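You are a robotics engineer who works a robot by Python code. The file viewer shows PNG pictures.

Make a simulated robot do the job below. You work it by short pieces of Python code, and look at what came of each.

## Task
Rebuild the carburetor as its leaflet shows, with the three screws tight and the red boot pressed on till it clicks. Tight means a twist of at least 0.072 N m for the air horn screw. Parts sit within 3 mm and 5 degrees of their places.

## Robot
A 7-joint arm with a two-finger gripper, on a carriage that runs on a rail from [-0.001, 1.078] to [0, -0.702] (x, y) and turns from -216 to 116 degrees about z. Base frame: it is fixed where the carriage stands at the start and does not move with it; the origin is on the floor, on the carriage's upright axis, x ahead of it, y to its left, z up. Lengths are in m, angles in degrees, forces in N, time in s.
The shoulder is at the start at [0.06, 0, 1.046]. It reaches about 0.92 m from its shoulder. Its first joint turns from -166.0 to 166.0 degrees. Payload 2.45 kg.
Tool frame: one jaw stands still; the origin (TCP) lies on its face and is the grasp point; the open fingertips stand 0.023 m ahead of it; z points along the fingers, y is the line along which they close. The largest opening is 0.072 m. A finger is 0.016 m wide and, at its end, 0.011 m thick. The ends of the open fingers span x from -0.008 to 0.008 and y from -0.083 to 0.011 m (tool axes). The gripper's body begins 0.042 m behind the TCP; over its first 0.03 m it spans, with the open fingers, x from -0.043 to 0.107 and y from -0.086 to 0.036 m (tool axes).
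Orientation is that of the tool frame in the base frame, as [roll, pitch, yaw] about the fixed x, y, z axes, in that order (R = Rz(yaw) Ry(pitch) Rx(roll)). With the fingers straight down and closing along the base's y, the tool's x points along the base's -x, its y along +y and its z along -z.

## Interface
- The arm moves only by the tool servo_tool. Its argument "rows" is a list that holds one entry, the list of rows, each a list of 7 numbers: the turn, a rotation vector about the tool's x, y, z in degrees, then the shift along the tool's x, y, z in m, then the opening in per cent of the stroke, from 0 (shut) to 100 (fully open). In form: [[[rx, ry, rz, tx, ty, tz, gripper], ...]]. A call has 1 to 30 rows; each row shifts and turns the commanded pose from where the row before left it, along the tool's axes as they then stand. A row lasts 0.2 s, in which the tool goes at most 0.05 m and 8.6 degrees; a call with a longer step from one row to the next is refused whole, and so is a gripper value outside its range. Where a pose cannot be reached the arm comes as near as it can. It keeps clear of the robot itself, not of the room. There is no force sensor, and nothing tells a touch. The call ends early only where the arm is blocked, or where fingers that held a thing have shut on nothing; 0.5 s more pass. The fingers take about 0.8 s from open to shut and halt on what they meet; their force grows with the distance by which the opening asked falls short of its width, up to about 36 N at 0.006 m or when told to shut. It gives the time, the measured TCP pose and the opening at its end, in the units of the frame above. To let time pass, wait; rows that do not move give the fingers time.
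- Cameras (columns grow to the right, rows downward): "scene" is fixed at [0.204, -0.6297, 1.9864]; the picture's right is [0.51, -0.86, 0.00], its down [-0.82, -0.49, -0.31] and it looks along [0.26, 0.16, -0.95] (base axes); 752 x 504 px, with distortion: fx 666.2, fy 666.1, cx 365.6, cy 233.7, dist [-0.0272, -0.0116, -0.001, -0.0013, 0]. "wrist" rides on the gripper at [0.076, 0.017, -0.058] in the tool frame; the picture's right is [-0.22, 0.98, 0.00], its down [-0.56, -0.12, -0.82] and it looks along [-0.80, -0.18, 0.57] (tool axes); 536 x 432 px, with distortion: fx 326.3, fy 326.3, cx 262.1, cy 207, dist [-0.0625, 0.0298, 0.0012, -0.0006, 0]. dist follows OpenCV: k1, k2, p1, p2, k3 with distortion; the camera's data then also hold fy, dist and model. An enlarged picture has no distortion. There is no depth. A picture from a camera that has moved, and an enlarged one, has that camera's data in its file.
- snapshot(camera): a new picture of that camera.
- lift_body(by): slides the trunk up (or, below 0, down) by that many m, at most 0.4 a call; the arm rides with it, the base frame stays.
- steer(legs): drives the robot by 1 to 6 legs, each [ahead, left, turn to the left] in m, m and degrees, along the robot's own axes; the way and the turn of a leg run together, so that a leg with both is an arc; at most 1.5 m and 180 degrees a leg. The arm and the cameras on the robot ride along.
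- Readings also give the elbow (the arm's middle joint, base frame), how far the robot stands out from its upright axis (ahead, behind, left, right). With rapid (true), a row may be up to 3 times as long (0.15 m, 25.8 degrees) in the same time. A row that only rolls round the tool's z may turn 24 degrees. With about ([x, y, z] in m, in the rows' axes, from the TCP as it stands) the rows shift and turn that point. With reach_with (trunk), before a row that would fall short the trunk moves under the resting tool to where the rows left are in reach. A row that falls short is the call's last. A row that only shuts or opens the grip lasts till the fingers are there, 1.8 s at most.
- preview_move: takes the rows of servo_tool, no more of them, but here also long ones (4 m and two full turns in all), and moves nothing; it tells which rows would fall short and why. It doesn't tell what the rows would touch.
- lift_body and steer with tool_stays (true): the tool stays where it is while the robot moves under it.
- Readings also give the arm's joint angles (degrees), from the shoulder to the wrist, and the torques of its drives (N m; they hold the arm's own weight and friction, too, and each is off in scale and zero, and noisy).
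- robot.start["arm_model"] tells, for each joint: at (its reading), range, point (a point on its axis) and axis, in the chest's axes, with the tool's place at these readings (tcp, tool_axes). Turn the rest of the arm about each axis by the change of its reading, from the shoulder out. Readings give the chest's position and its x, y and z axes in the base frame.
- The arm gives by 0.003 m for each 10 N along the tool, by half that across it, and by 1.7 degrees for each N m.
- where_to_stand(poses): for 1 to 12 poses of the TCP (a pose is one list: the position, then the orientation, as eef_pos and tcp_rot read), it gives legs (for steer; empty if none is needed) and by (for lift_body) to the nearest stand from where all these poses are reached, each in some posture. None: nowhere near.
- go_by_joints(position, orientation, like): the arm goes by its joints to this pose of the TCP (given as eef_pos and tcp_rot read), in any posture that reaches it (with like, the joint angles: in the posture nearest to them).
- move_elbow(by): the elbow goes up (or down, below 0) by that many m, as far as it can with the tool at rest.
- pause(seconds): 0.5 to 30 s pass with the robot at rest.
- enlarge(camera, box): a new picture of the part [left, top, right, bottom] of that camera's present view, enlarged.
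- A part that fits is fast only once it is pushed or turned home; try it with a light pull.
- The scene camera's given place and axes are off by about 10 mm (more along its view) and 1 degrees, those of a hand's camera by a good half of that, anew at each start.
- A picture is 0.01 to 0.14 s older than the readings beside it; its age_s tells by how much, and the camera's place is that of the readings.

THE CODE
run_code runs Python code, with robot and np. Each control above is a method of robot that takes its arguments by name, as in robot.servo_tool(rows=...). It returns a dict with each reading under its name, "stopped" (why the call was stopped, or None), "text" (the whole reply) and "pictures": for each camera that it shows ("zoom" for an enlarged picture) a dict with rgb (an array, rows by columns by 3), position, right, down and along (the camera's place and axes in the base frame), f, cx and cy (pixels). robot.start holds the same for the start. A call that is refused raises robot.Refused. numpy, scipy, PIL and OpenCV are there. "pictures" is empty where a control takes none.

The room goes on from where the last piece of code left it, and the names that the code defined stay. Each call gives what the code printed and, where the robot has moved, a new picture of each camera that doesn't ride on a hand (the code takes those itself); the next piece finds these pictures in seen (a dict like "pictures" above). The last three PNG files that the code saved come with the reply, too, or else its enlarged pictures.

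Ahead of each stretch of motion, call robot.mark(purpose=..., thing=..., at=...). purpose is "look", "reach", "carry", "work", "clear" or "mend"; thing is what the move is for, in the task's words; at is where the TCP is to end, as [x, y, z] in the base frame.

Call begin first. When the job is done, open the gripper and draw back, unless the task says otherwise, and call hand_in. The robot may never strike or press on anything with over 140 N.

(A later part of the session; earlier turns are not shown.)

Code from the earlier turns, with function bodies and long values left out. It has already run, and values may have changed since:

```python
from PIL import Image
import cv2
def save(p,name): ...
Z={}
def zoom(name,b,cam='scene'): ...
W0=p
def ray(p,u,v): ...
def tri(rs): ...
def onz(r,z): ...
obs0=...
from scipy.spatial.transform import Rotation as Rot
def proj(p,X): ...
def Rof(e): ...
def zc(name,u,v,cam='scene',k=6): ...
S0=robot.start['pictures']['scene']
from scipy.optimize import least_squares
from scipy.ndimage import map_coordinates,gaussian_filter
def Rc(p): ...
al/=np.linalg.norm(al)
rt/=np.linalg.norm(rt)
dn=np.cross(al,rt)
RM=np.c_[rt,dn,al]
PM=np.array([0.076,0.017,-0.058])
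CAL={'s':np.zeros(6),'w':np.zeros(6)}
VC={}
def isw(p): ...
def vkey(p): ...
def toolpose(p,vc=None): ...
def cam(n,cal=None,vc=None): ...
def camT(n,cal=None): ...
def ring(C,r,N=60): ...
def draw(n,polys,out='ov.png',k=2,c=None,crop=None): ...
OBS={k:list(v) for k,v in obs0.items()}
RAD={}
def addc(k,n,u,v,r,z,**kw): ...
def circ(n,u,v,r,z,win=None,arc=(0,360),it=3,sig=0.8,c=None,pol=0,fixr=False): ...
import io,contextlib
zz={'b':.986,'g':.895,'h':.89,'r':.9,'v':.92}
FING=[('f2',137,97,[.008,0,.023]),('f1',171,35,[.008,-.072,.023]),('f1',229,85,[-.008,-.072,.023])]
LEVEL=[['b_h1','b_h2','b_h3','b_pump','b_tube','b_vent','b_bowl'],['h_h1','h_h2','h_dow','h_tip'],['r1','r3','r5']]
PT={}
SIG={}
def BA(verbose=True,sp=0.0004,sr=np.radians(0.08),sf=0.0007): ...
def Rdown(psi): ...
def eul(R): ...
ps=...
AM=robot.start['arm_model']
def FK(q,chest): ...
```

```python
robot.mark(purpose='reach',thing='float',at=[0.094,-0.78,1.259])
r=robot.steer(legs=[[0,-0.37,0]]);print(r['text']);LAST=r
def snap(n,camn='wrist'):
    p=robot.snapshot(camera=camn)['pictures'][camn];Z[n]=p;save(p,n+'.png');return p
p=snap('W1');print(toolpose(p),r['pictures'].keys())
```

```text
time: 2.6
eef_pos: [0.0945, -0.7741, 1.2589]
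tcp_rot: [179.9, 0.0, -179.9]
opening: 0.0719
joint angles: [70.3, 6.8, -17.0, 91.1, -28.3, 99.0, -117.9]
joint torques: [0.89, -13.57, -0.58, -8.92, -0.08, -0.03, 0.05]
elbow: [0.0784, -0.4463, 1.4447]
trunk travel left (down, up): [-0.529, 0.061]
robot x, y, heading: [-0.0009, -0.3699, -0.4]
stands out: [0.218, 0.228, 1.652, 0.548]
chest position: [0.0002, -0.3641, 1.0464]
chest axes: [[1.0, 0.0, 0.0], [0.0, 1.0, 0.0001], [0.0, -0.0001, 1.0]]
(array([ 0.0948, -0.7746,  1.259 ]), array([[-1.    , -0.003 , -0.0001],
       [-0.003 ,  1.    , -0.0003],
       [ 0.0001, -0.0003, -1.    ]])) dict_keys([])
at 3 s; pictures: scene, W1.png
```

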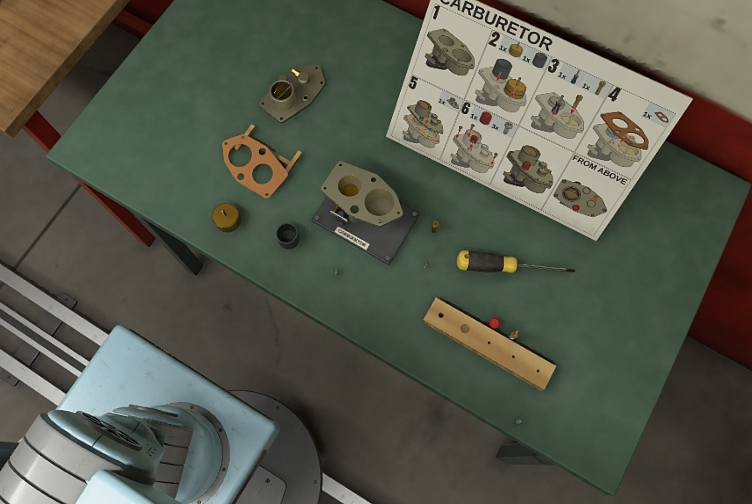

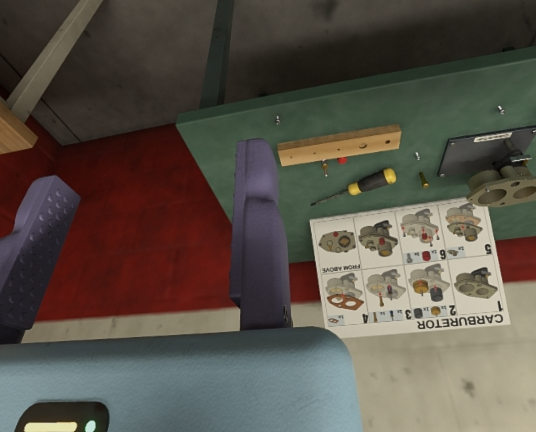

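```python
zc('w1a',490,170,'wrist',5);zc('w1b',395,165,'wrist',5);zc('w1c',312,160,'wrist',4.5);zc('w1d',490,120,'wrist',6)
def show(ns,out='m.png'):
    Image.fromarray(np.hstack([Z[n]['rgb'] for n in ns])).save(out)
for n in ['w1a','w1b','w1c','w1d']:
    c=cam(n)
    print(n,{k:tuple(np.round(proj(c,X)[0],1)) for k,X in PT.items() if 0<proj(c,X)[0,0]<536 and 0<proj(c,X)[0,1]<434}.__repr__().replace('np.float64',''))
for n in ['w1a','w1b','w1c']: save(Z[n],n+'.png')
```

```text
w1a {'b_h2': ((528.0), (357.2)), 'b_pump': ((412.7), (291.6)), 'b_tube': ((350.0), (385.4)), 'b_vent': ((462.1), (331.6)), 'bolt1': ((514.0), (38.9)), 'b_h3': ((194.8), (365.1)), 'b_bowl': ((297.7), (352.1))}
w1b {'r1': ((217.6), (113.1))}
w1c {'r3': ((374.2), (176.5)), 'r5': ((164.6), (210.2)), 'sC': ((104.6), (55.5)), 'pump_top': ((320.4), (292.3)), 'drv_tip': ((249.8), (422.3))}
w1d {'bolt1': ((513.8), (292.8)), 'sA': ((322.5), (180.9))}
at 3 s; pictures: w1a.png, w1b.png, w1c.png
```

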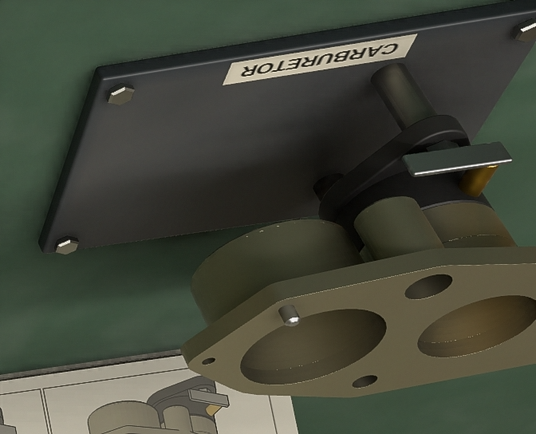

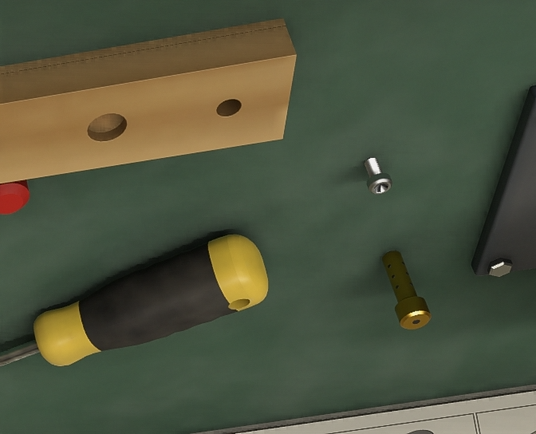

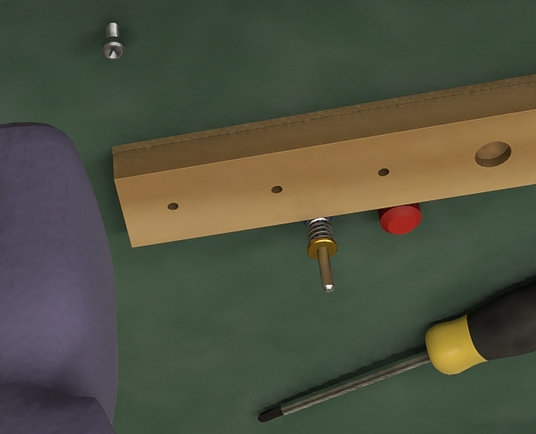

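```python
def addp(k,n,u,v):
    key=vkey(Z[n]);OBS[k]=[o for o in OBS.get(k,[]) if vkey(Z[o[0]])!=key]+[(n,u,v)]
for k,n,u,v in [('b_pump','w1a',428,286),('b_tube','w1a',364.5,381),('b_h3','w1a',208.5,361),('b_bowl','w1a',313,347),('r1','w1b',228.5,107),('r3','w1c',383,172),('r5','w1c',172.5,206)]:
    addc(k,n,u,v,RAD[k]*1.04,PT[k][2],win=.0012)
addc('r2','w1b',107,127,.0074,.875,win=.001);addc('r2','S_pump',165.5,242.5,.0074,.875,win=.001);addc('r2','w0c',332,185,.0074,.875,win=.001)
addc('r4','w1c',277,189,.0023,.875,win=.001);addc('r4','S_pump',455,409,.0023,.875,win=.001);addc('r4','w0c',196,207,.0023,.875,win=.001)
LEVEL[2]+=['r2','r4']
addp('sC','w1c',113,52);addp('pump_top','w1c',328,288.5);addp('drv_tip','w1c',258,418)
addp('sB','w1b',380,186.5);addp('sB','S_tube',377.5,377);addp('tube','w1b',415.5,321);addp('tube','S_tube',438,136)
addp('dowel','w1a',291.5,321);addp('dowel','S_body',481,415)
addp('boot','w1c',401.5,221.5);addp('boot','S_pump',345,206);addp('boot','w0c',300,227)
addp('bolt2','w1a',121,98);addp('bolt2','S_tube',151.5,338);addp('bolt3','w1a',67,247);addp('bolt3','S_tube',313,77);addp('bolt3','w1b',500.5,269.5)
BA()
```

```text
b_pump w1a [428.1 286.3] r 0.00722 e 0.13 [ 0.5351 -0.4054  0.9657]
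b_tube w1a [364.3 381. ] r 0.00422 e 0.09 [ 0.5958 -0.4049  0.9657]
b_h3 w1a [208.1 360.7] r 0.00221 e 0.09 [ 0.5668 -0.4699  0.9657]
b_bowl w1a [311.6 347.5] r 0.02412 e 0.12 [ 0.5666 -0.4335  0.9657]
r1 w1b [228.4 107.3] r 0.00449 e 0.05 [ 0.4763 -0.61    0.875 ]
r3 w1c [383.1 171.8] r 0.00229 e 0.04 [ 0.477  -0.7008  0.875 ]
r5 w1c [172.5 206. ] r 0.00228 e 0.04 [ 0.4775 -0.7916  0.875 ]
r2 w1b [106.6 127. ] r 0.00745 e 0.08 [ 0.4766 -0.6554  0.875 ]
r2 S_pump [165.4 242.6] r 0.00748 e 0.10 [ 0.4788 -0.6592  0.875 ]
r2 w0c [331.6 184.4] r 0.00743 e 0.08 [ 0.4786 -0.6592  0.875 ]
r4 w1c [276.4 189.1] r 0.00228 e 0.05 [ 0.4773 -0.7463  0.875 ]
r4 S_pump [454.8 408.9] r 0.00234 e 0.04 [ 0.4791 -0.75    0.875 ]
r4 w0c [196.  206.5] r 0.00219 e 0.06 [ 0.4791 -0.7501  0.875 ]
cost 18.23328130586984 n 84
  finger 0.00040766839841661245
  finger 0.00046716234749427904
  finger 0.0008564198907821203
s [  9.9615  -1.1939 -14.9767] [ 0.8421 -0.7081  0.0244] +- [5.1527 2.2294 2.2753] [0.1158 0.3252 0.1725]
w [4.2891 7.4652 0.6154] [-0.4549 -0.0616  0.1392] +- [1.1258 0.978  1.1644] [0.1067 0.2275 0.1547]
[ 0.0186 -0.3928  1.3176] [-0.0419  0.0049  0.009 ] [0.0246 0.013  0.0346]
[ 0.0188 -0.7578  1.317 ] [ 0.0309 -0.0036 -0.003 ] [-0.014  -0.0134 -0.0442]
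b_h1 [ 0.5396 -0.3512  0.9686] [2.4 1.7 2.4] 2
b_h2 [ 0.5877 -0.3512  0.9686] [2.6 1.8 2.4] 2
b_pump [ 0.5327 -0.4113  0.9686] [2.4 1.6 2.4] 3
b_tube [ 0.5927 -0.4112  0.9686] [2.6 1.7 2.4] 3
b_vent [ 0.5636 -0.3832  0.9686] [2.5 1.7 2.4] 2
bolt1 [ 0.5165 -0.3413  0.8699] [2.8 1.8 2.9] 2
sA [ 0.4499 -0.4216  0.8731] [2.5 1.5 2.6] 2
vent [ 0.4591 -0.3179  0.8916] [2.6 1.6 2.4] 2
fl_top [ 0.4345 -0.2048  0.9067] [2.7 1.8 2.6] 2
g_tip [ 0.5538 -0.1192  0.8685] [3.3 2.2 2.9] 2
g_dow [ 0.579  -0.1418  0.8733] [3.3 2.2 2.9] 2
g_h1 [ 0.5566 -0.2458  0.8706] [3.  1.9 2.8] 2
g_h2 [ 0.51   -0.2378  0.8618] [2.9 1.9 2.7] 2
h_h2 [ 0.6598 -0.1294  0.864 ] [3.6 2.4 3.2] 2
h_h1 [ 0.6513 -0.1768  0.864 ] [3.5 2.3 3.2] 2
h_dow [ 0.755  -0.2005  0.864 ] [3.9 2.5 3.2] 2
r1 [ 0.4738 -0.6136  0.8784] [2.4 1.5 2.3] 3
r3 [ 0.4739 -0.7037  0.8784] [2.4 1.5 2.3] 3
r5 [ 0.4741 -0.7938  0.8784] [2.5 1.6 2.3] 3
sC [ 0.388  -0.804   0.8739] [2.4 1.5 2.2] 3
pump_top [ 0.5049 -0.7324  0.9116] [2.5 1.6 2.4] 3
drv_tip [ 0.6637 -0.7749  0.8639] [3.1 1.9 3. ] 3
b_h3 [ 0.5638 -0.4753  0.9686] [2.4 1.7 2.4] 2
b_bowl [ 0.5637 -0.4393  0.9686] [2.4 1.7 2.4] 3
h_tip [ 0.7779 -0.1751  0.864 ] [4.1 2.6 3.2] 1
g_bowl [ 0.5477 -0.1559  0.8688] [3.2 2.1 2.8] 2
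g_vent [ 0.5389 -0.21    0.8663] [3.  2.  2.8] 2
g_pump [ 0.5734 -0.1876  0.8727] [3.2 2.1 2.8] 2
g_tube [ 0.5151 -0.1776  0.8618] [3.1 2.  2.8] 2
r2 [ 0.4739 -0.6586  0.8784] [2.4 1.5 2.3] 3
r4 [ 0.474  -0.7487  0.8784] [2.5 1.5 2.3] 3
sB [ 0.539  -0.5475  0.8734] [2.7 1.6 2.6] 2
tube [ 0.6043 -0.5289  0.8962] [2.8 1.7 2.8] 2
dowel [ 0.5352 -0.4572  0.9741] [2.4 1.6 2.4] 2
boot [ 0.5092 -0.6968  0.8765] [2.6 1.6 2.5] 3
bolt2 [ 0.5166 -0.4856  0.8709] [2.6 1.6 2.6] 2
bolt3 [ 0.611  -0.4855  0.8701] [2.9 1.8 2.9] 2
at 3 s; pictures: none, as the robot has not moved
```

```python
def cyl(xy,r,z0,z1): return [ring([xy[0],xy[1],z0],r),ring([xy[0],xy[1],z1],r)]
addc('fl_face','S_fv',*proj(cam('S_fv'),[.4345,-.2048,.884])[0],.020,.884,win=.0015)
addc('fl_face','w0b',*proj(cam('w0b'),[.4345,-.2048,.884])[0],.020,.884,win=.0015)
print(tri([ray(cam(n),u,v) for n,u,v in OBS['fl_face']]))
draw('S_fv',cyl(PT['fl_top'],.0225,.862,.882)+cyl(PT['fl_top'],.0025,.884,.906)+cyl(PT['vent'],.018,.86,.892),'a.png')
draw('S_body',cyl(PT['b_bowl'],.024,.9686-.036,.9686)+cyl(PT['b_vent'],.019,.9686-.024,.9686),'b.png')
draw('w0b',cyl(PT['fl_top'],.0225,.862,.882)+cyl(PT['fl_top'],.0025,.884,.906)+cyl(PT['vent'],.018,.86,.892),'c.png')
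```

```text
fl_face S_fv [178.8 184.9] r 0.02133 e 0.08 [ 0.4346 -0.2042  0.884 ]
fl_face w0b [253.6 102.6] r 0.02143 e 0.27 [ 0.4364 -0.2041  0.884 ]
(array([ 0.4342, -0.2051,  0.8863]), [np.float64(2.2269158274799523e-05), np.float64(2.2269158274864087e-05)])
at 3 s; pictures: a.png, b.png, c.png
```

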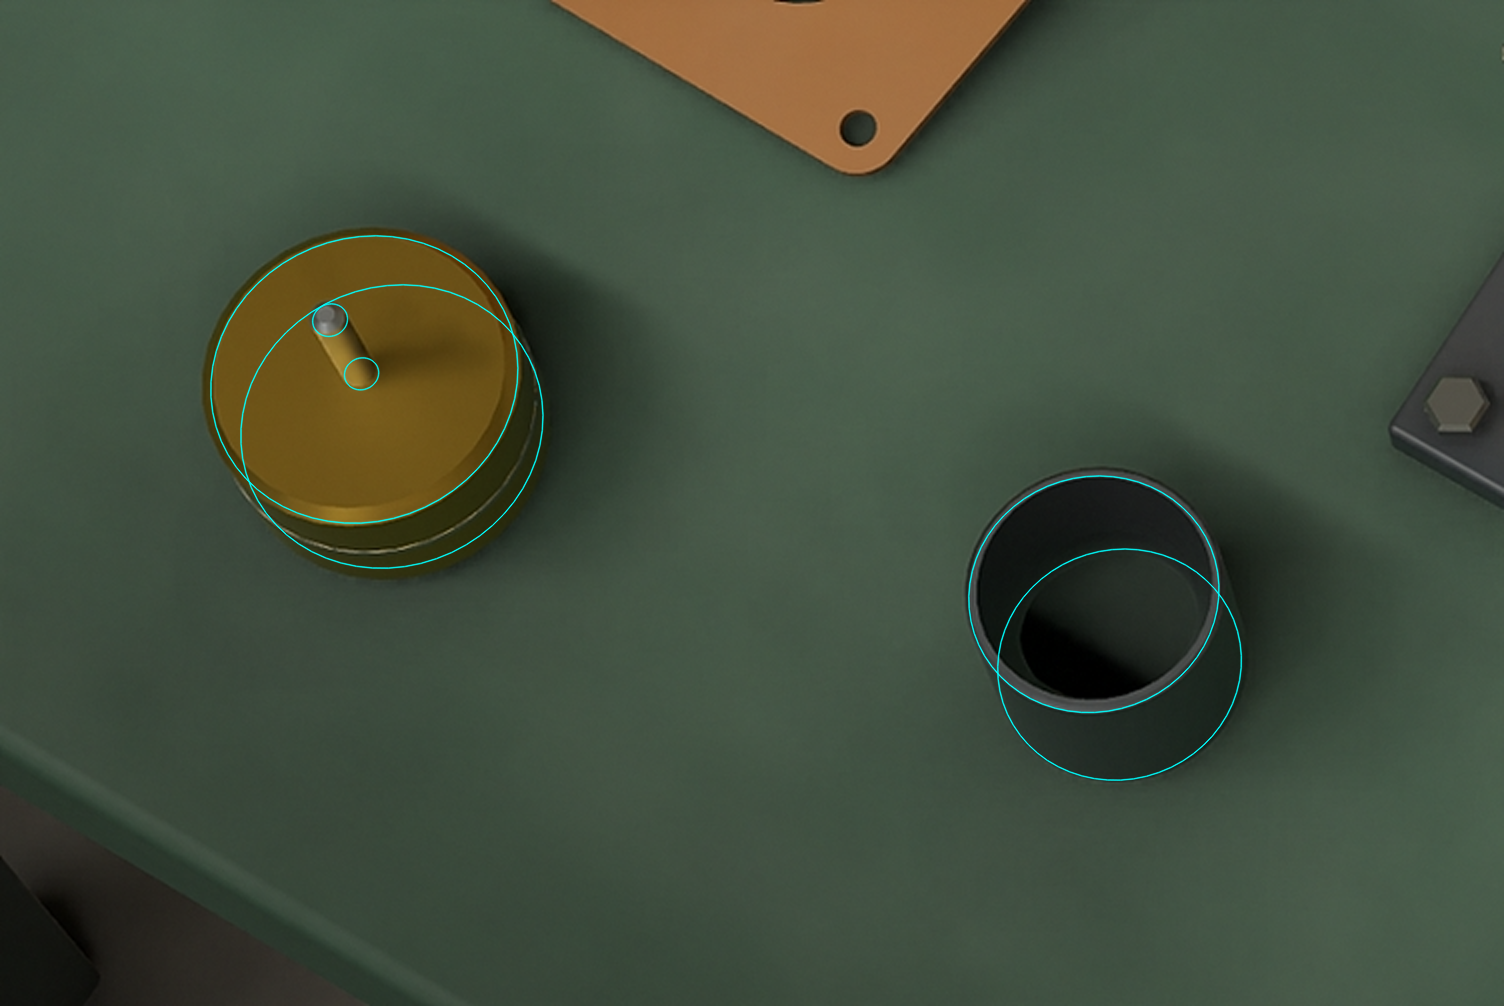

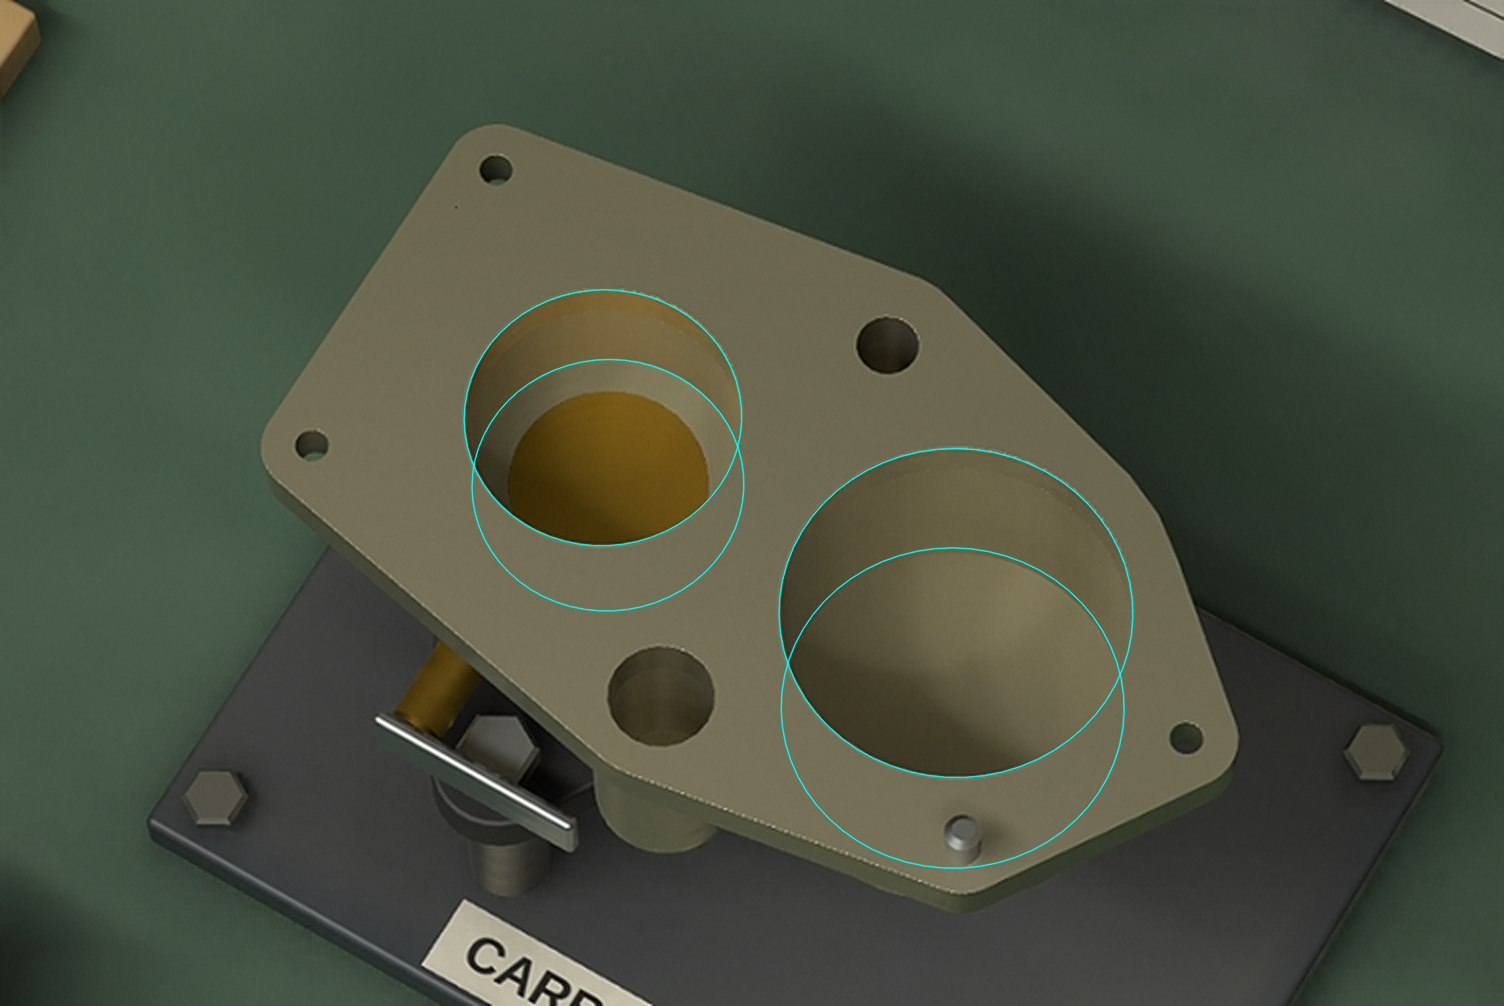

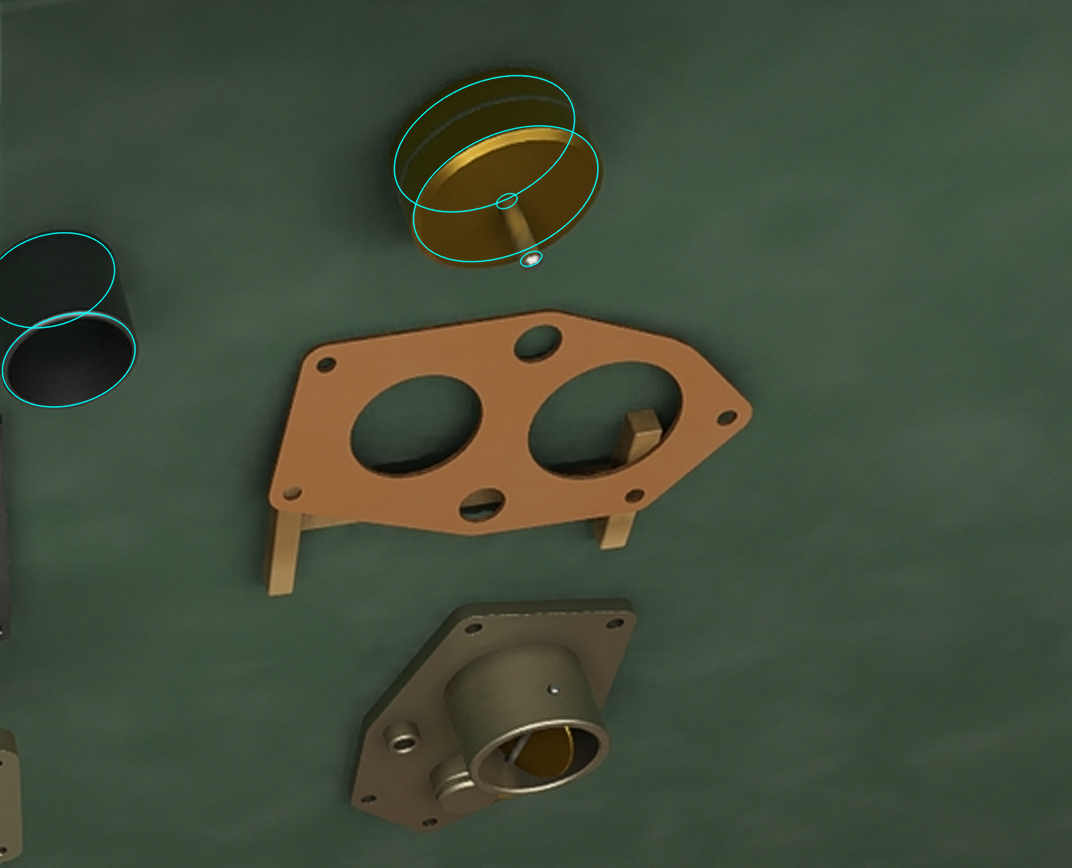

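```python
from scipy.interpolate import PchipInterpolator
from scipy.spatial.transform import Slerp
GRIP=100.
def pct(w): return float(np.clip(w/0.072*100,0,100))
def cur():
    p=robot.snapshot(camera='wrist')['pictures']['wrist'];return toolpose(p)
def torows(P,R,poses):
    rows=[]
    for P1,R1,g in poses:
        rows.append([*map(float,np.degrees(Rot.from_matrix(R.T@R1).as_rotvec())),*map(float,R.T@(P1-P)),float(g)]);P,R=P1,R1
    return rows
def plan(wps,start=None,v=0.04,w=7.5,blend=0.03,vend=0.004,acc=0.012):
    # wps: (P,R or None,grip or None[,speed]); polyline with rounded corners, eased at both ends
    P,R=start or cur();Ps=[np.array(P,float)];Rs=[R];gs=[GRIP];vs=[]
    for wp in wps:
        Ps.append(np.array(wp[0],float));Rs.append(Rs[-1] if wp[1] is None else wp[1]);gs.append(gs[-1] if wp[2] is None else wp[2]);vs.append(wp[3] if len(wp)>3 else v)
    Ps=np.array(Ps);n=len(vs)
    ang=[np.degrees(Rot.from_matrix(Rs[i].T@Rs[i+1]).magnitude()) for i in range(n)]
    L=np.array([max(np.linalg.norm(Ps[i+1]-Ps[i]),ang[i]*0.0005,1e-5) for i in range(n)]);S=np.r_[0,np.cumsum(L)]
    vs=[min(vs[i],w*L[i]/max(ang[i],1e-6)) for i in range(n)]
    lin=lambda s:np.array([np.interp(s,S,Ps[:,j]) for j in range(3)])
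    def pos(s):
        for i in range(1,n):
            b=min(blend,L[i-1]*0.45,L[i]*0.45)
            if abs(s-S[i])<b:
                t=(s-S[i]+b)/(2*b);return (1-t)**2*lin(S[i]-b)+2*t*(1-t)*Ps[i]+t*t*lin(S[i]+b)
        return lin(s)
    ss=np.linspace(0,S[-1],2000);ds=ss[1];vv=np.array(vs)[np.clip(np.searchsorted(S,ss,side='right')-1,0,n-1)]
    vv[0]=min(vv[0],0.006);vv[-1]=min(vv[-1],vend)
    for i in range(1,2000): vv[i]=min(vv[i],np.sqrt(vv[i-1]**2+2*acc*ds))
    for i in range(1998,-1,-1): vv[i]=min(vv[i],np.sqrt(vv[i+1]**2+2*acc*ds))
    T=np.r_[0,np.cumsum(ds*2/(vv[1:]+vv[:-1]))];N=max(1,int(np.ceil(T[-1]-1e-6)));sk=np.minimum(np.interp(np.linspace(0,T[-1],N+1)[1:],T,ss),S[-1])
    sl=Slerp(S,Rot.from_matrix(np.array(Rs)))
    return torows(Ps[0],R,[(pos(s),sl(s).as_matrix(),np.interp(s,S,gs)) for s in sk])
LOG=[]
def run(rows,quiet=False,**kw):
    global LAST,GRIP
    for i in range(0,len(rows),30):
        r=robot.servo_tool(rows=[rows[i:i+30]],**kw);LAST=r;GRIP=rows[i:i+30][-1][6];LOG.append({k:v for k,v in r.items() if k!='pictures'})
        if r['stopped']: print('STOPPED',r['text']);raise RuntimeError('stopped')
    if not quiet: print(len(rows),'rows t',r['time'],r['eef_pos'],r['tcp_rot'],'open',r['opening'],'q',r['joint angles'],'tau',r['joint torques'])
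    return r
def go(wps,check=True,**kw):
    rows=plan(wps,**kw)
    if check:
        t=robot.preview_move(rows=[rows[:30]])['text']
        if 'every row is in reach' not in t: raise RuntimeError(t)
    return run(rows)
def grip(g): return run([[0,0,0,0,0,0,float(g)]])
def mark(p,t,a): robot.mark(purpose=p,thing=t,at=[float(x) for x in a])
R180=Rdown(180)
mark('reach','float',[.434,-.202,.911])
go([([.30,-.70,1.17],R180,None),([.42,-.50,1.06],R180,pct(.04))],blend=.1)
print(LAST['text']);print(LAST['pictures'].keys())
p=snap('W2');print(toolpose(p))
```

```text
15 rows t 6.0 [0.4185, -0.4999, 1.0592] [180.0, -0.2, -180.0] open 0.0395 q [26.6, 12.2, 6.9, 121.4, -16.6, 54.6, -32.9] tau [1.39, -13.44, -0.06, -7.54, -0.12, 0.02, -0.03]
time: 6.0
eef_pos: [0.4185, -0.4999, 1.0592]
tcp_rot: [180.0, -0.2, -180.0]
opening: 0.0395
joint angles: [26.6, 12.2, 6.9, 121.4, -16.6, 54.6, -32.9]
joint torques: [1.39, -13.44, -0.06, -7.54, -0.12, 0.02, -0.03]
elbow: [0.1719, -0.416, 1.4355]
joints allow a turn about the tool's z of: [340.0, -180.0]
trunk travel left (down, up): [-0.529, 0.061]
robot x, y, heading: [-0.0009, -0.3704, -0.4]
stands out: [0.482, 0.228, 1.653, 0.547]
chest position: [0.0001, -0.3646, 1.0464]
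chest axes: [[1.0, 0.0, 0.0], [0.0, 1.0, 0.0], [0.0, 0.0, 1.0]]
dict_keys([])
(array([ 0.4203, -0.4989,  1.0574]), array([[-1.    , -0.0046, -0.0035],
       [-0.0046,  1.    ,  0.0009],
       [ 0.0034,  0.0009, -1.    ]]))
at 6 s; pictures: scene, W2.png
```

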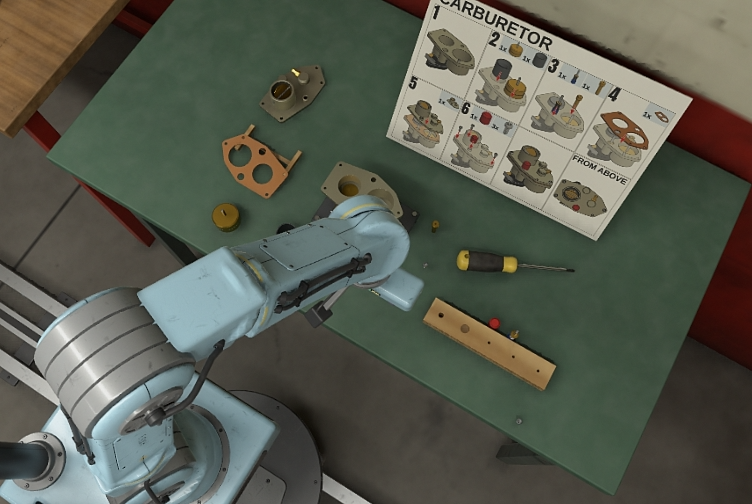

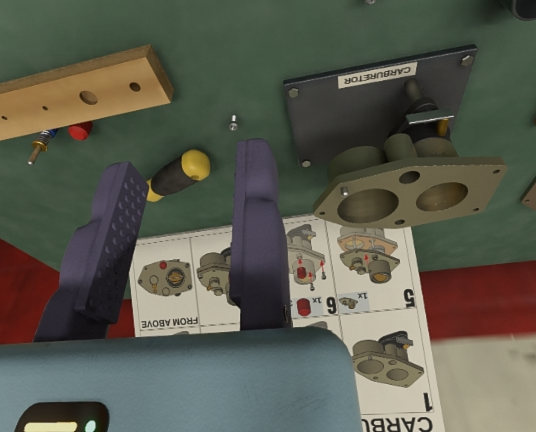

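```python
print(cur());print(cur())
def zat(name,X,k=6,camn='wrist'):
    p=robot.snapshot(camera=camn)['pictures'][camn];u,v=proj(cam(p),X)[0];return zc(name,u,v,camn,k)
def auto(n,ks,win=.0012,emax=0.4):
    for k in ks:
        u,v=proj(cam(n),PT[k])[0]
        uv,rr,e,C=circ(n,u,v,RAD[k],PT[k][2],win=win)
        uv,rr,e,C=circ(n,*uv,RAD[k],PT[k][2],win=win/2)
        ok=e<emax and abs(rr-RAD[k])<0.0003
        print(k,np.round(uv,1),'r %.5f e %.2f'%(rr,e),np.round((C-PT[k])*1000,2),'' if ok else 'REJ')
        if ok: addp(k,n,*uv)
RAD.update(b_h1=.0022,b_h2=.0022,b_h3=.0022,b_pump=.0072,b_tube=.0042,b_vent=.019,b_bowl=.024)
zat('w2a',[.564,-.41,.9686],2.5);zat('w2b',[.485,-.67,.885],3);zat('w2c',[.545,-.56,.875],3)
auto('w2a',LEVEL[0]);auto('w2b',['r1','r2','r3'])
```

```text
(array([ 0.4203, -0.4989,  1.0574]), array([[-1.    , -0.0046, -0.0035],
       [-0.0046,  1.    ,  0.0009],
       [ 0.0034,  0.0009, -1.    ]]))
(array([ 0.4203, -0.4989,  1.0574]), array([[-1.    , -0.0046, -0.0035],
       [-0.0046,  1.    ,  0.0009],
       [ 0.0034,  0.0009, -1.    ]]))
b_h1 [496.4 136.2] r 0.00218 e 0.05 [-1.66  0.24  0.  ] 
b_h2 [443.4 230.9] r 0.00219 e 0.08 [-1.95  0.42  0.  ] 
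b_h3 [ 60.5 239.9] r 0.00219 e 0.10 [-1.75  1.33  0.  ] 
b_pump [275.6 152.3] r 0.00711 e 0.12 [-1.59  0.67  0.  ] 
b_tube [251.2 261.5] r 0.00414 e 0.09 [-1.95  0.85  0.  ] 
b_vent [355.8 201.7] r 0.01878 e 0.14 [-1.79  0.52  0.  ] 
b_bowl [171.6 225.5] r 0.02371 e 0.13 [-1.76  1.    0.  ] 
r1 [404.4 135.8] r 0.00446 e 0.05 [-0.02  2.3   0.  ] 
r2 [267.2 166.1] r 0.00734 e 0.08 [0.06 2.7  0.  ] 
r3 [127.5 198.9] r 0.00206 e 0.63 [ 0.71 -1.    0.  ] REJ
at 6 s; pictures: w2a.png, w2b.png, w2c.png
```

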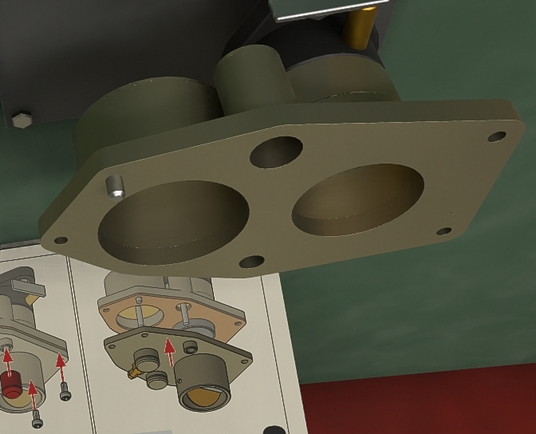

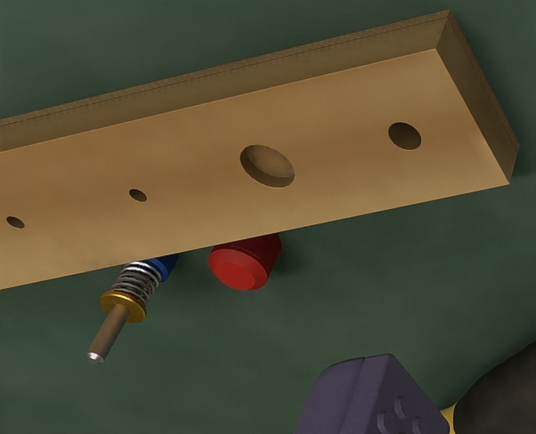

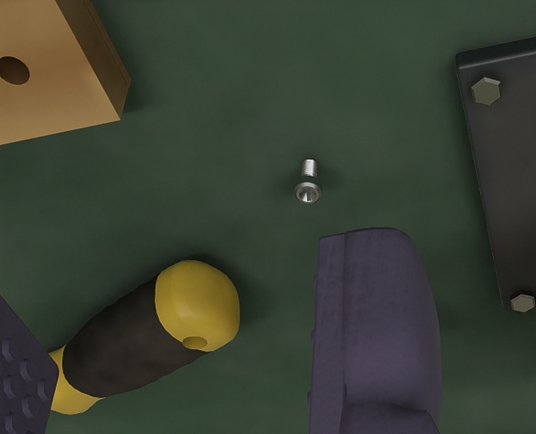

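```python
addc('r3','w2b',137.5,195,.0023,.878,win=.001);addc('r4','w2b',15,222,.0023,.878,win=.001)
addp('pump_top','w2b',94.5,358);addp('boot','w2b',236,270.5);addp('dowel','w2a',115.5,194);addp('sB','w2c',308.5,195.5);addp('bolt2','w2c',486,91.5);addp('bolt3','w2c',523,303)
BA(sp=.0008,sr=np.radians(.15))
fl=PT['fl_top'].copy()
go([([fl[0],fl[1]+.008-.05,fl[2]+.07],R180,None),([fl[0],fl[1]+.008,fl[2]+.023+.012],R180,pct(.025))],blend=.05)
p=snap('W3');print(toolpose(p))
```

```text
r3 w2b [137.6 194.9] r 0.00229 e 0.08 [ 0.4743 -0.701   0.878 ]
r4 w2b [ 15.1 222. ] r 0.00228 e 0.08 [ 0.4745 -0.7457  0.878 ]
cost 26.788517383292458 n 119
  finger 0.00035210501800992034
  finger 0.000490717977439823
  finger 0.0008325494994131213
s [  9.8232  -1.8311 -13.9831] [ 0.8737 -0.7291  0.1326] +- [4.2151 2.1139 2.145 ] [0.1125 0.2364 0.1619]
w [4.2468 7.4575 0.5363] [-0.411   0.0293  0.0814] +- [1.1119 0.9797 1.1413] [0.1149 0.1516 0.1674]
[ 0.0186 -0.3928  1.3176] [-0.2674  0.0733 -0.0372] [0.0943 0.0281 0.1183]
[ 0.0188 -0.7578  1.317 ] [ 0.1197  0.0012 -0.1186] [-0.0225 -0.0345 -0.0433]
[ 0.3444 -0.4823  1.1157] [ 0.104  -0.0665  0.1782] [-0.0398  0.0104 -0.1026]
b_h1 [ 0.5404 -0.3498  0.9665] [1.7 1.4 1.6] 3
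b_h2 [ 0.5886 -0.3496  0.9665] [1.8 1.5 1.6] 3
b_pump [ 0.5336 -0.41    0.9665] [1.6 1.4 1.6] 4
b_tube [ 0.5938 -0.4099  0.9665] [1.7 1.5 1.6] 4
b_vent [ 0.5646 -0.3818  0.9665] [1.7 1.4 1.6] 3
bolt1 [ 0.5173 -0.3398  0.8674] [2.  1.5 2.2] 2
sA [ 0.4505 -0.4205  0.8708] [1.7 1.3 2. ] 2
vent [ 0.4596 -0.3165  0.8893] [1.7 1.4 1.7] 2
fl_top [ 0.4346 -0.203   0.9045] [1.9 1.5 2. ] 2
g_tip [ 0.5543 -0.1167  0.8658] [2.3 1.8 2. ] 2
g_dow [ 0.5797 -0.1393  0.8706] [2.3 1.8 2. ] 2
g_h1 [ 0.5574 -0.2438  0.868 ] [2.1 1.6 1.9] 2
g_h2 [ 0.5106 -0.2359  0.8592] [2.  1.5 1.9] 2
h_h2 [ 0.6609 -0.1266  0.861 ] [2.5 1.9 2. ] 2
h_h1 [ 0.6525 -0.1742  0.861 ] [2.4 1.8 2. ] 2
h_dow [ 0.7566 -0.1978  0.861 ] [2.7 2.  2. ] 2
r1 [ 0.4749 -0.6131  0.8761] [1.6 1.3 1.5] 4
r3 [ 0.4752 -0.7035  0.8761] [1.6 1.3 1.5] 4
r5 [ 0.4755 -0.7938  0.8761] [1.7 1.4 1.5] 3
sC [ 0.3891 -0.8042  0.8717] [1.7 1.4 1.7] 3
pump_top [ 0.5064 -0.7322  0.9094] [1.7 1.4 1.6] 4
drv_tip [ 0.6659 -0.7746  0.8612] [2.1 1.7 2. ] 3
b_h3 [ 0.5649 -0.4742  0.9665] [1.6 1.4 1.6] 3
b_bowl [ 0.5647 -0.4381  0.9665] [1.6 1.4 1.6] 4
h_tip [ 0.7796 -0.1722  0.861 ] [2.8 2.1 2. ] 1
g_bowl [ 0.5483 -0.1535  0.8662] [2.2 1.7 1.9] 2
g_vent [ 0.5395 -0.2079  0.8636] [2.1 1.6 1.9] 2
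g_pump [ 0.5741 -0.1854  0.8701] [2.2 1.7 1.9] 2
g_tube [ 0.5156 -0.1754  0.8592] [2.1 1.6 1.9] 2
r2 [ 0.475  -0.6582  0.8761] [1.6 1.3 1.5] 4
r4 [ 0.4753 -0.7486  0.8761] [1.7 1.4 1.5] 4
sB [ 0.5404 -0.5466  0.8713] [1.7 1.4 1.8] 3
tube [ 0.6057 -0.5279  0.8937] [1.9 1.5 1.9] 2
dowel [ 0.5361 -0.4562  0.972 ] [1.6 1.4 1.6] 3
boot [ 0.5102 -0.6965  0.8742] [1.7 1.4 1.7] 4
bolt2 [ 0.5176 -0.4845  0.8681] [1.7 1.4 1.8] 3
bolt3 [ 0.6125 -0.4842  0.8673] [1.9 1.5 1.9] 3
fl_face [ 0.4344 -0.2033  0.8839] [1.9 1.5 1.8] 2
11 rows t 8.8 [0.4372, -0.1952, 0.9408] [-179.8, 0.0, 179.8] open 0.0244 q [-14.6, 28.2, 12.3, 123.4, -20.7, 34.2, 27.3] tau [1.11, -18.66, 0.94, -5.08, -0.07, 0.14, 0.02]
(array([ 0.4369, -0.1948,  0.9411]), array([[-1.    ,  0.0007, -0.0009],
       [ 0.0007,  1.    , -0.0025],
       [ 0.0009, -0.0025, -1.    ]]))
at 9 s; pictures: scene, W3.png
```

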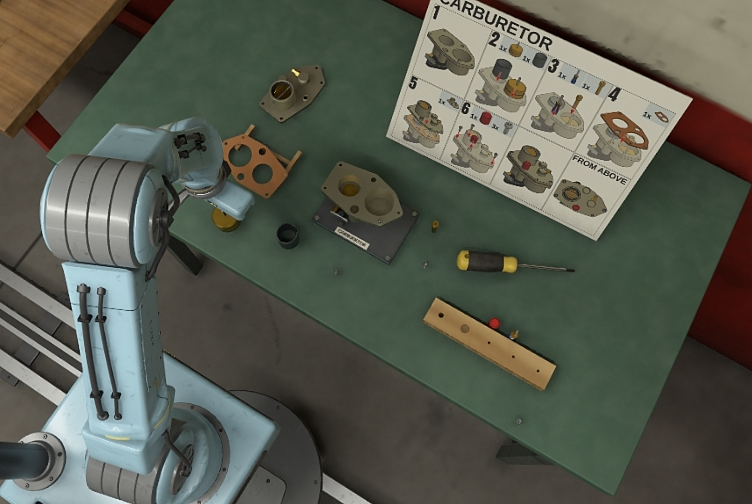

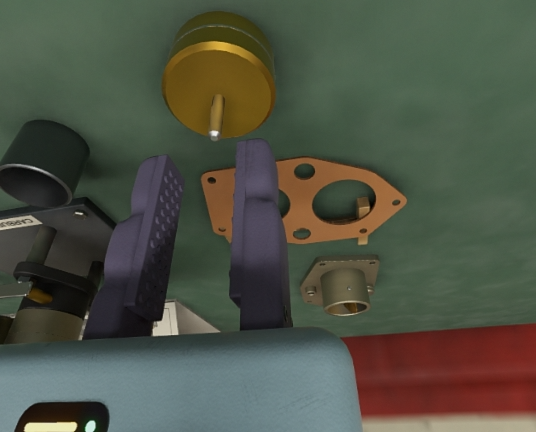

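```python
zat('w3b',PT['vent'],4);zc('w3c',305,200,'wrist',2.4);zat('w3d',[.69,-.16,.875],5);zc('w3e',200,155,'wrist',4);zc('w3a',218,80,'wrist',2.9)
show(['w3b','w3c'],'m1.png');show(['w3d','w3e'],'m2.png')
draw('w3a',cyl(PT['fl_top'],.0236,.858,.882)+cyl(PT['fl_top'],.0025,.884,.904),'a.png')
```

```text
at 9 s; pictures: m1.png, m2.png, a.png
```

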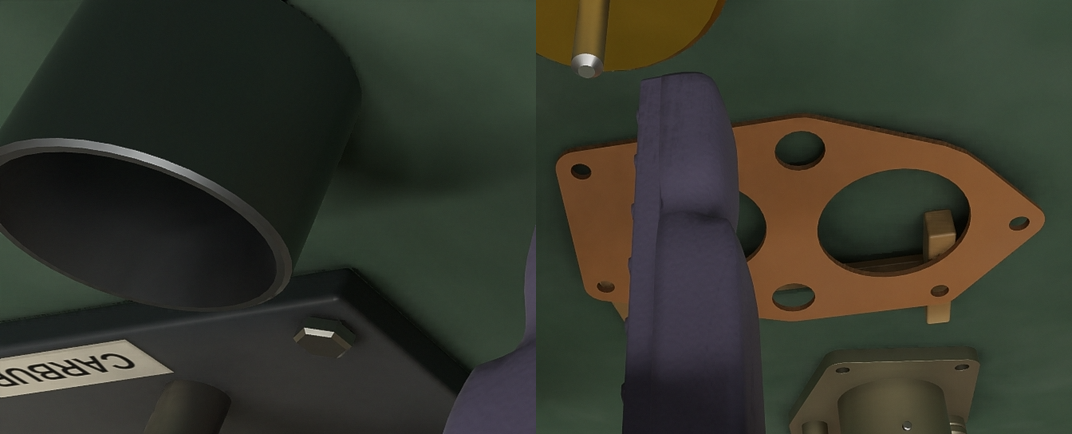

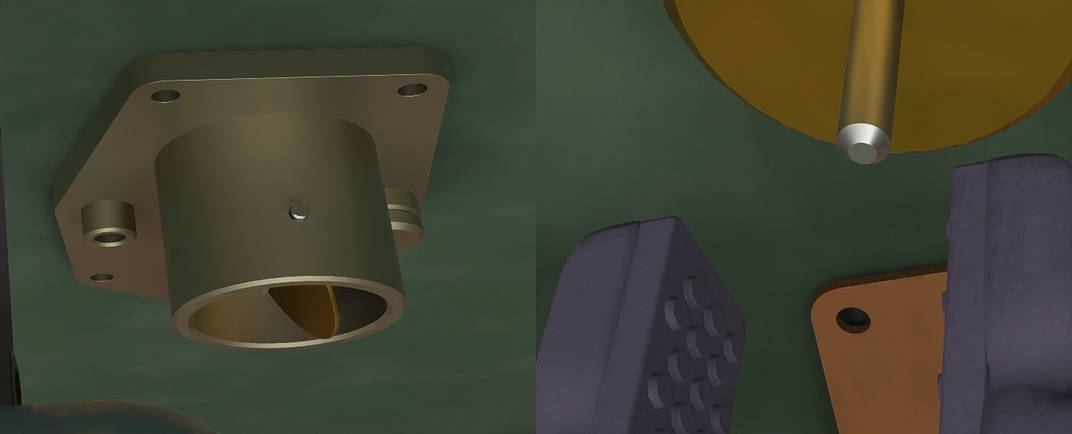

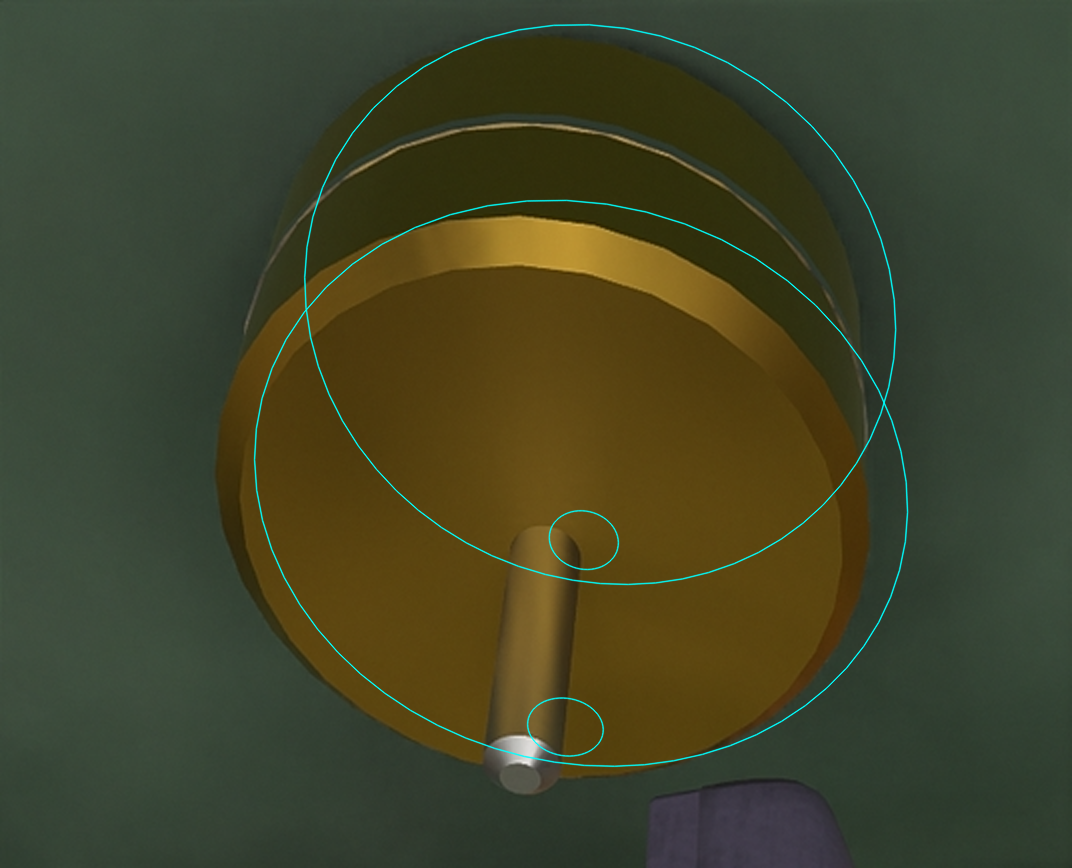

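```python
addc('fl_face','w3a',270.5,276,.0214,.884,win=.0015);addc('fl_face','w3a',*OBS['fl_face'][-1][1:],.0214,.884,win=.0006)
addp('fl_top','w3e',862-536,153)
for k,u,v in [('g_h2',581-536,171),('g_h1',605.5-536,287),('g_tip',1019-536,223),('g_dow',939.5-536,291),('g_tube',800-536,148.5),('g_pump',793.5-536,296.5)]: addp(k,'w3c',u-.5,v-.5)
for k,u,v in [('h_h1',165.5,96),('h_h2',412,89.5),('h_dow',101.5,278)]: addc(k,'w3d',u,v,.0028,.861,win=.0008)
addp('bolt1','w3b',321,343.5)
addc('vent','w3b',140,229,.017,.889,win=.001)
for k in ['g_bowl','g_vent']: OBS.pop(k)
for k in ['g_tube','g_pump','vent']: RAD.pop(k,None)
FING.append(('w3e',678-536,217,[.008,-.0244,.023]));FING.append(('w3e',745-536,320,[-.008,-.0244,.023]))
BA(sp=.0012,sr=np.radians(.2))
```

```text
fl_face w3a [272.3 277. ] r 0.02169 e 0.18 [ 0.4352 -0.2061  0.884 ]
fl_face w3a [272.3 277. ] r 0.02169 e 0.18 [ 0.4352 -0.2061  0.884 ]
h_h1 w3d [165.2  95.4] r 0.00287 e 0.19 [ 0.6565 -0.1772  0.861 ]
h_h2 w3d [412.   89.2] r 0.00287 e 0.20 [ 0.665  -0.1289  0.861 ]
h_dow w3d [101.4 276.9] r 0.00286 e 0.31 [ 0.7616 -0.2012  0.861 ]
vent w3b [142.8 230.8] r 0.01679 e 1.24 [ 0.4619 -0.3208  0.889 ]
cost 44.4226167401777 n 149
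  finger 0.0008279243496068082
  finger 0.0005530660769035991
  finger 0.000724564052542768
  finger 0.0005444954545770512
  finger 0.0009011315264231852
s [ 12.591   -0.6673 -13.9519] [ 0.8344 -0.5545  0.0999] +- [3.7636 2.1471 2.3088] [0.1106 0.2013 0.156 ]
w [4.6961 8.4373 0.1137] [-0.3855 -0.0156  0.1606] +- [1.0717 0.8338 1.0737] [0.1214 0.1392 0.1747]
[ 0.0186 -0.3928  1.3176] [ 0.064  -0.0071 -0.4558] [ 0.0778 -0.0022  0.0845]
[ 0.0188 -0.7578  1.317 ] [ 0.1721  0.0601 -0.0856] [ 0.0021 -0.0213 -0.0168]
[ 0.3444 -0.4823  1.1157] [-0.1221 -0.8029  0.8527] [-0.0402  0.0462 -0.1043]
[ 0.361  -0.1776  0.9991] [-0.2396  0.7563 -0.2611] [ 0.0192 -0.0154 -0.0294]
b_h1 [ 0.5394 -0.3502  0.9681] [1.5 1.3 1.4] 3
b_h2 [ 0.5874 -0.3501  0.9681] [1.5 1.3 1.4] 3
b_pump [ 0.5325 -0.4103  0.9681] [1.5 1.2 1.4] 4
b_tube [ 0.5926 -0.4102  0.9681] [1.5 1.3 1.4] 4
b_vent [ 0.5634 -0.3822  0.9681] [1.5 1.3 1.4] 3
bolt1 [ 0.5158 -0.3405  0.8697] [1.5 1.3 1.5] 3
sA [ 0.4495 -0.4207  0.8727] [1.5 1.2 1.9] 2
vent [ 0.4592 -0.3167  0.8911] [1.5 1.2 1.5] 3
fl_top [ 0.4339 -0.2043  0.9084] [1.6 1.2 1.5] 3
g_tip [ 0.5529 -0.1183  0.8682] [1.8 1.5 1.6] 3
g_dow [ 0.578  -0.141   0.8733] [1.8 1.5 1.6] 3
g_h1 [ 0.5558 -0.245   0.8704] [1.6 1.4 1.5] 3
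g_h2 [ 0.5092 -0.237   0.8614] [1.6 1.3 1.5] 3
h_h2 [ 0.6587 -0.1285  0.864 ] [2.  1.6 1.7] 3
h_h1 [ 0.6503 -0.1759  0.864 ] [1.9 1.6 1.6] 3
h_dow [ 0.7538 -0.1996  0.864 ] [2.1 1.8 1.7] 3
r1 [ 0.4737 -0.6128  0.8779] [1.5 1.2 1.5] 4
r3 [ 0.474  -0.703   0.8779] [1.6 1.3 1.5] 4
r5 [ 0.4742 -0.7932  0.8779] [1.7 1.4 1.5] 3
sC [ 0.3881 -0.8036  0.8733] [1.7 1.4 1.7] 3
pump_top [ 0.5051 -0.7317  0.9111] [1.7 1.4 1.5] 4
drv_tip [ 0.6637 -0.7741  0.8635] [2.  1.6 1.9] 3
b_h3 [ 0.5637 -0.4744  0.9681] [1.5 1.3 1.4] 3
b_bowl [ 0.5636 -0.4383  0.9681] [1.5 1.3 1.4] 4
h_tip [ 0.7766 -0.1742  0.864 ] [2.1 1.8 1.7] 1
g_pump [ 0.5726 -0.1867  0.8723] [1.8 1.4 1.6] 3
g_tube [ 0.5144 -0.1766  0.861 ] [1.7 1.4 1.7] 3
r2 [ 0.4738 -0.6579  0.8779] [1.5 1.3 1.5] 4
r4 [ 0.474  -0.7481  0.8779] [1.7 1.3 1.5] 4
sB [ 0.539  -0.5466  0.8732] [1.6 1.3 1.6] 3
tube [ 0.6041 -0.528   0.8957] [1.7 1.4 1.8] 2
dowel [ 0.5351 -0.4563  0.9735] [1.5 1.3 1.5] 3
boot [ 0.5089 -0.6961  0.8761] [1.7 1.3 1.6] 4
bolt2 [ 0.5163 -0.4847  0.8701] [1.5 1.2 1.6] 3
bolt3 [ 0.6108 -0.4845  0.8694] [1.7 1.4 1.7] 3
fl_face [ 0.4335 -0.2041  0.8858] [1.5 1.2 1.5] 3
at 9 s; pictures: none, as the robot has not moved
```

```python
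P,R=cur();fl=(PT['fl_top']+PT['fl_face'])/2;print(R.T@(PT['fl_top']-P))
o,d=ray(camT('f2'),137,97);print('fixed corner',o+d*(.008-o[0])/d[0])
T=[fl[0],fl[1]+.0025+.001,PT['fl_face'][2]+.009+.023]
mark('reach','float',T)
go([([T[0],T[1]+.001,T[2]+.015],R180,None),(T,R180,pct(.018),.008)])
zc('w4a',225,150,'wrist',2.5);print(cur())
```

```text
[ 0.0028 -0.0101  0.0324]
fixed corner [0.008  0.0009 0.0225]
3 rows t 9.9 [0.4344, -0.2028, 0.9188] [179.9, 0.2, 179.9] open 0.0186 q [-14.7, 30.4, 11.0, 125.3, -20.6, 29.1, 29.0] tau [0.93, -18.62, 0.39, -4.68, -0.15, 0.14, 0.04]
(array([ 0.4345, -0.2028,  0.9185]), array([[-1.    ,  0.0001,  0.0043],
       [ 0.0001,  1.    ,  0.0009],
       [-0.0043,  0.0009, -1.    ]]))
at 10 s; pictures: scene, w4a.png
```

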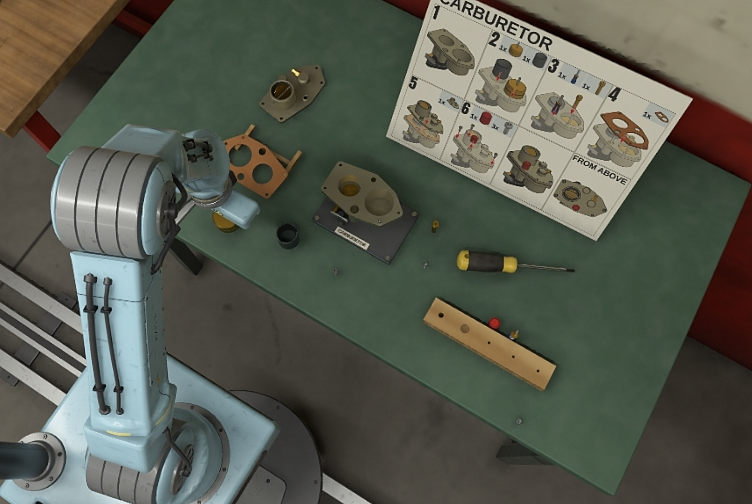

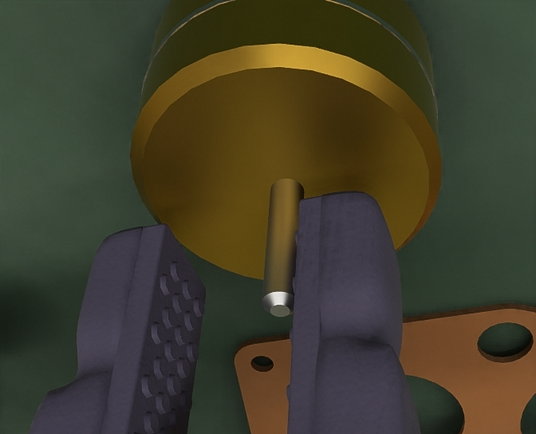

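```python
def loc(obs,sp=.0012,sr=np.radians(.2),v=True):
    # obs: (picture,u,v,X); finds the pose correction of this view
    key=vkey(Z[obs[0][0]])
    def res(x):
        r=[x/np.r_[[sp]*3,[sr]*3]]
        for n,u,v_,X in obs:
            c=cam(n,None,{key:x});r.append((proj(c,X)[0]-[u,v_])/np.hypot(.5,.00008*c['f']/np.linalg.norm(X-c['position'])))
        return np.concatenate(r)
    f=least_squares(res,np.zeros(6),x_scale=.001,loss='soft_l1',f_scale=2);VC[key]=f.x
    if v: print('loc',f.x[:3]*1000,np.degrees(f.x[3:]),'res',np.round(np.abs(f.fun[6:]).max(),2))
    return toolpose(Z[obs[0][0]])
def tilt(R): return np.degrees([R[0,2],R[1,2],np.arctan2(R[1,0],R[0,0])])
def inhand(n,u,v,r,z,**kw):
    c=camT(n);uv,rr,e,C=circ(n,u,v,r,z,c=c,**kw);kw['win']=.0005;uv,rr,e,C=circ(n,*uv,rr,z,c=c,**kw)
    X=c['position']+(C-c['position'])*r/rr;print('in hand: at z',C*1000,'r %.3f e %.2f'%(rr*1000,e),'by size',X*1000);return C,X
print(circ('w3a',*OBS['fl_face'][-1][1:],.0214,PT['fl_face'][2],win=.0006))
inhand('w4a',286,181,.02135,.032,win=.001)
grip(0)
zc('w4b',225,130,'wrist',2.5);inhand('w4b',286,231,.02135,.032,win=.0012);print(cur())
```

```text
(array([272.3588, 277.0008]), np.float64(0.021404028886472554), np.float64(0.18254912507438348), array([ 0.4335, -0.204 ,  0.8858]))
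in hand: at z [ 3.3586 -2.8678 32.    ] r 22.635 e 0.29 by size [ 7.7492 -1.2609 26.897 ]
1 rows t 10.6 [0.4328, -0.203, 0.9176] [179.9, 0.2, 179.9] open 0.0048 q [-14.6, 30.4, 11.0, 125.3, -20.6, 29.1, 28.9] tau [1.05, -18.4, 0.87, -4.79, -0.13, 0.22, 0.03]
in hand: at z [ 4.1161 -1.8763 32.    ] r 22.350 e 0.63 by size [ 7.5422 -0.6543 27.9786]
(array([ 0.4343, -0.2028,  0.919 ]), array([[-1.    , -0.0003,  0.0043],
       [-0.0003,  1.    ,  0.0019],
       [-0.0043,  0.0019, -1.    ]]))
at 11 s; pictures: scene, w4b.png
```

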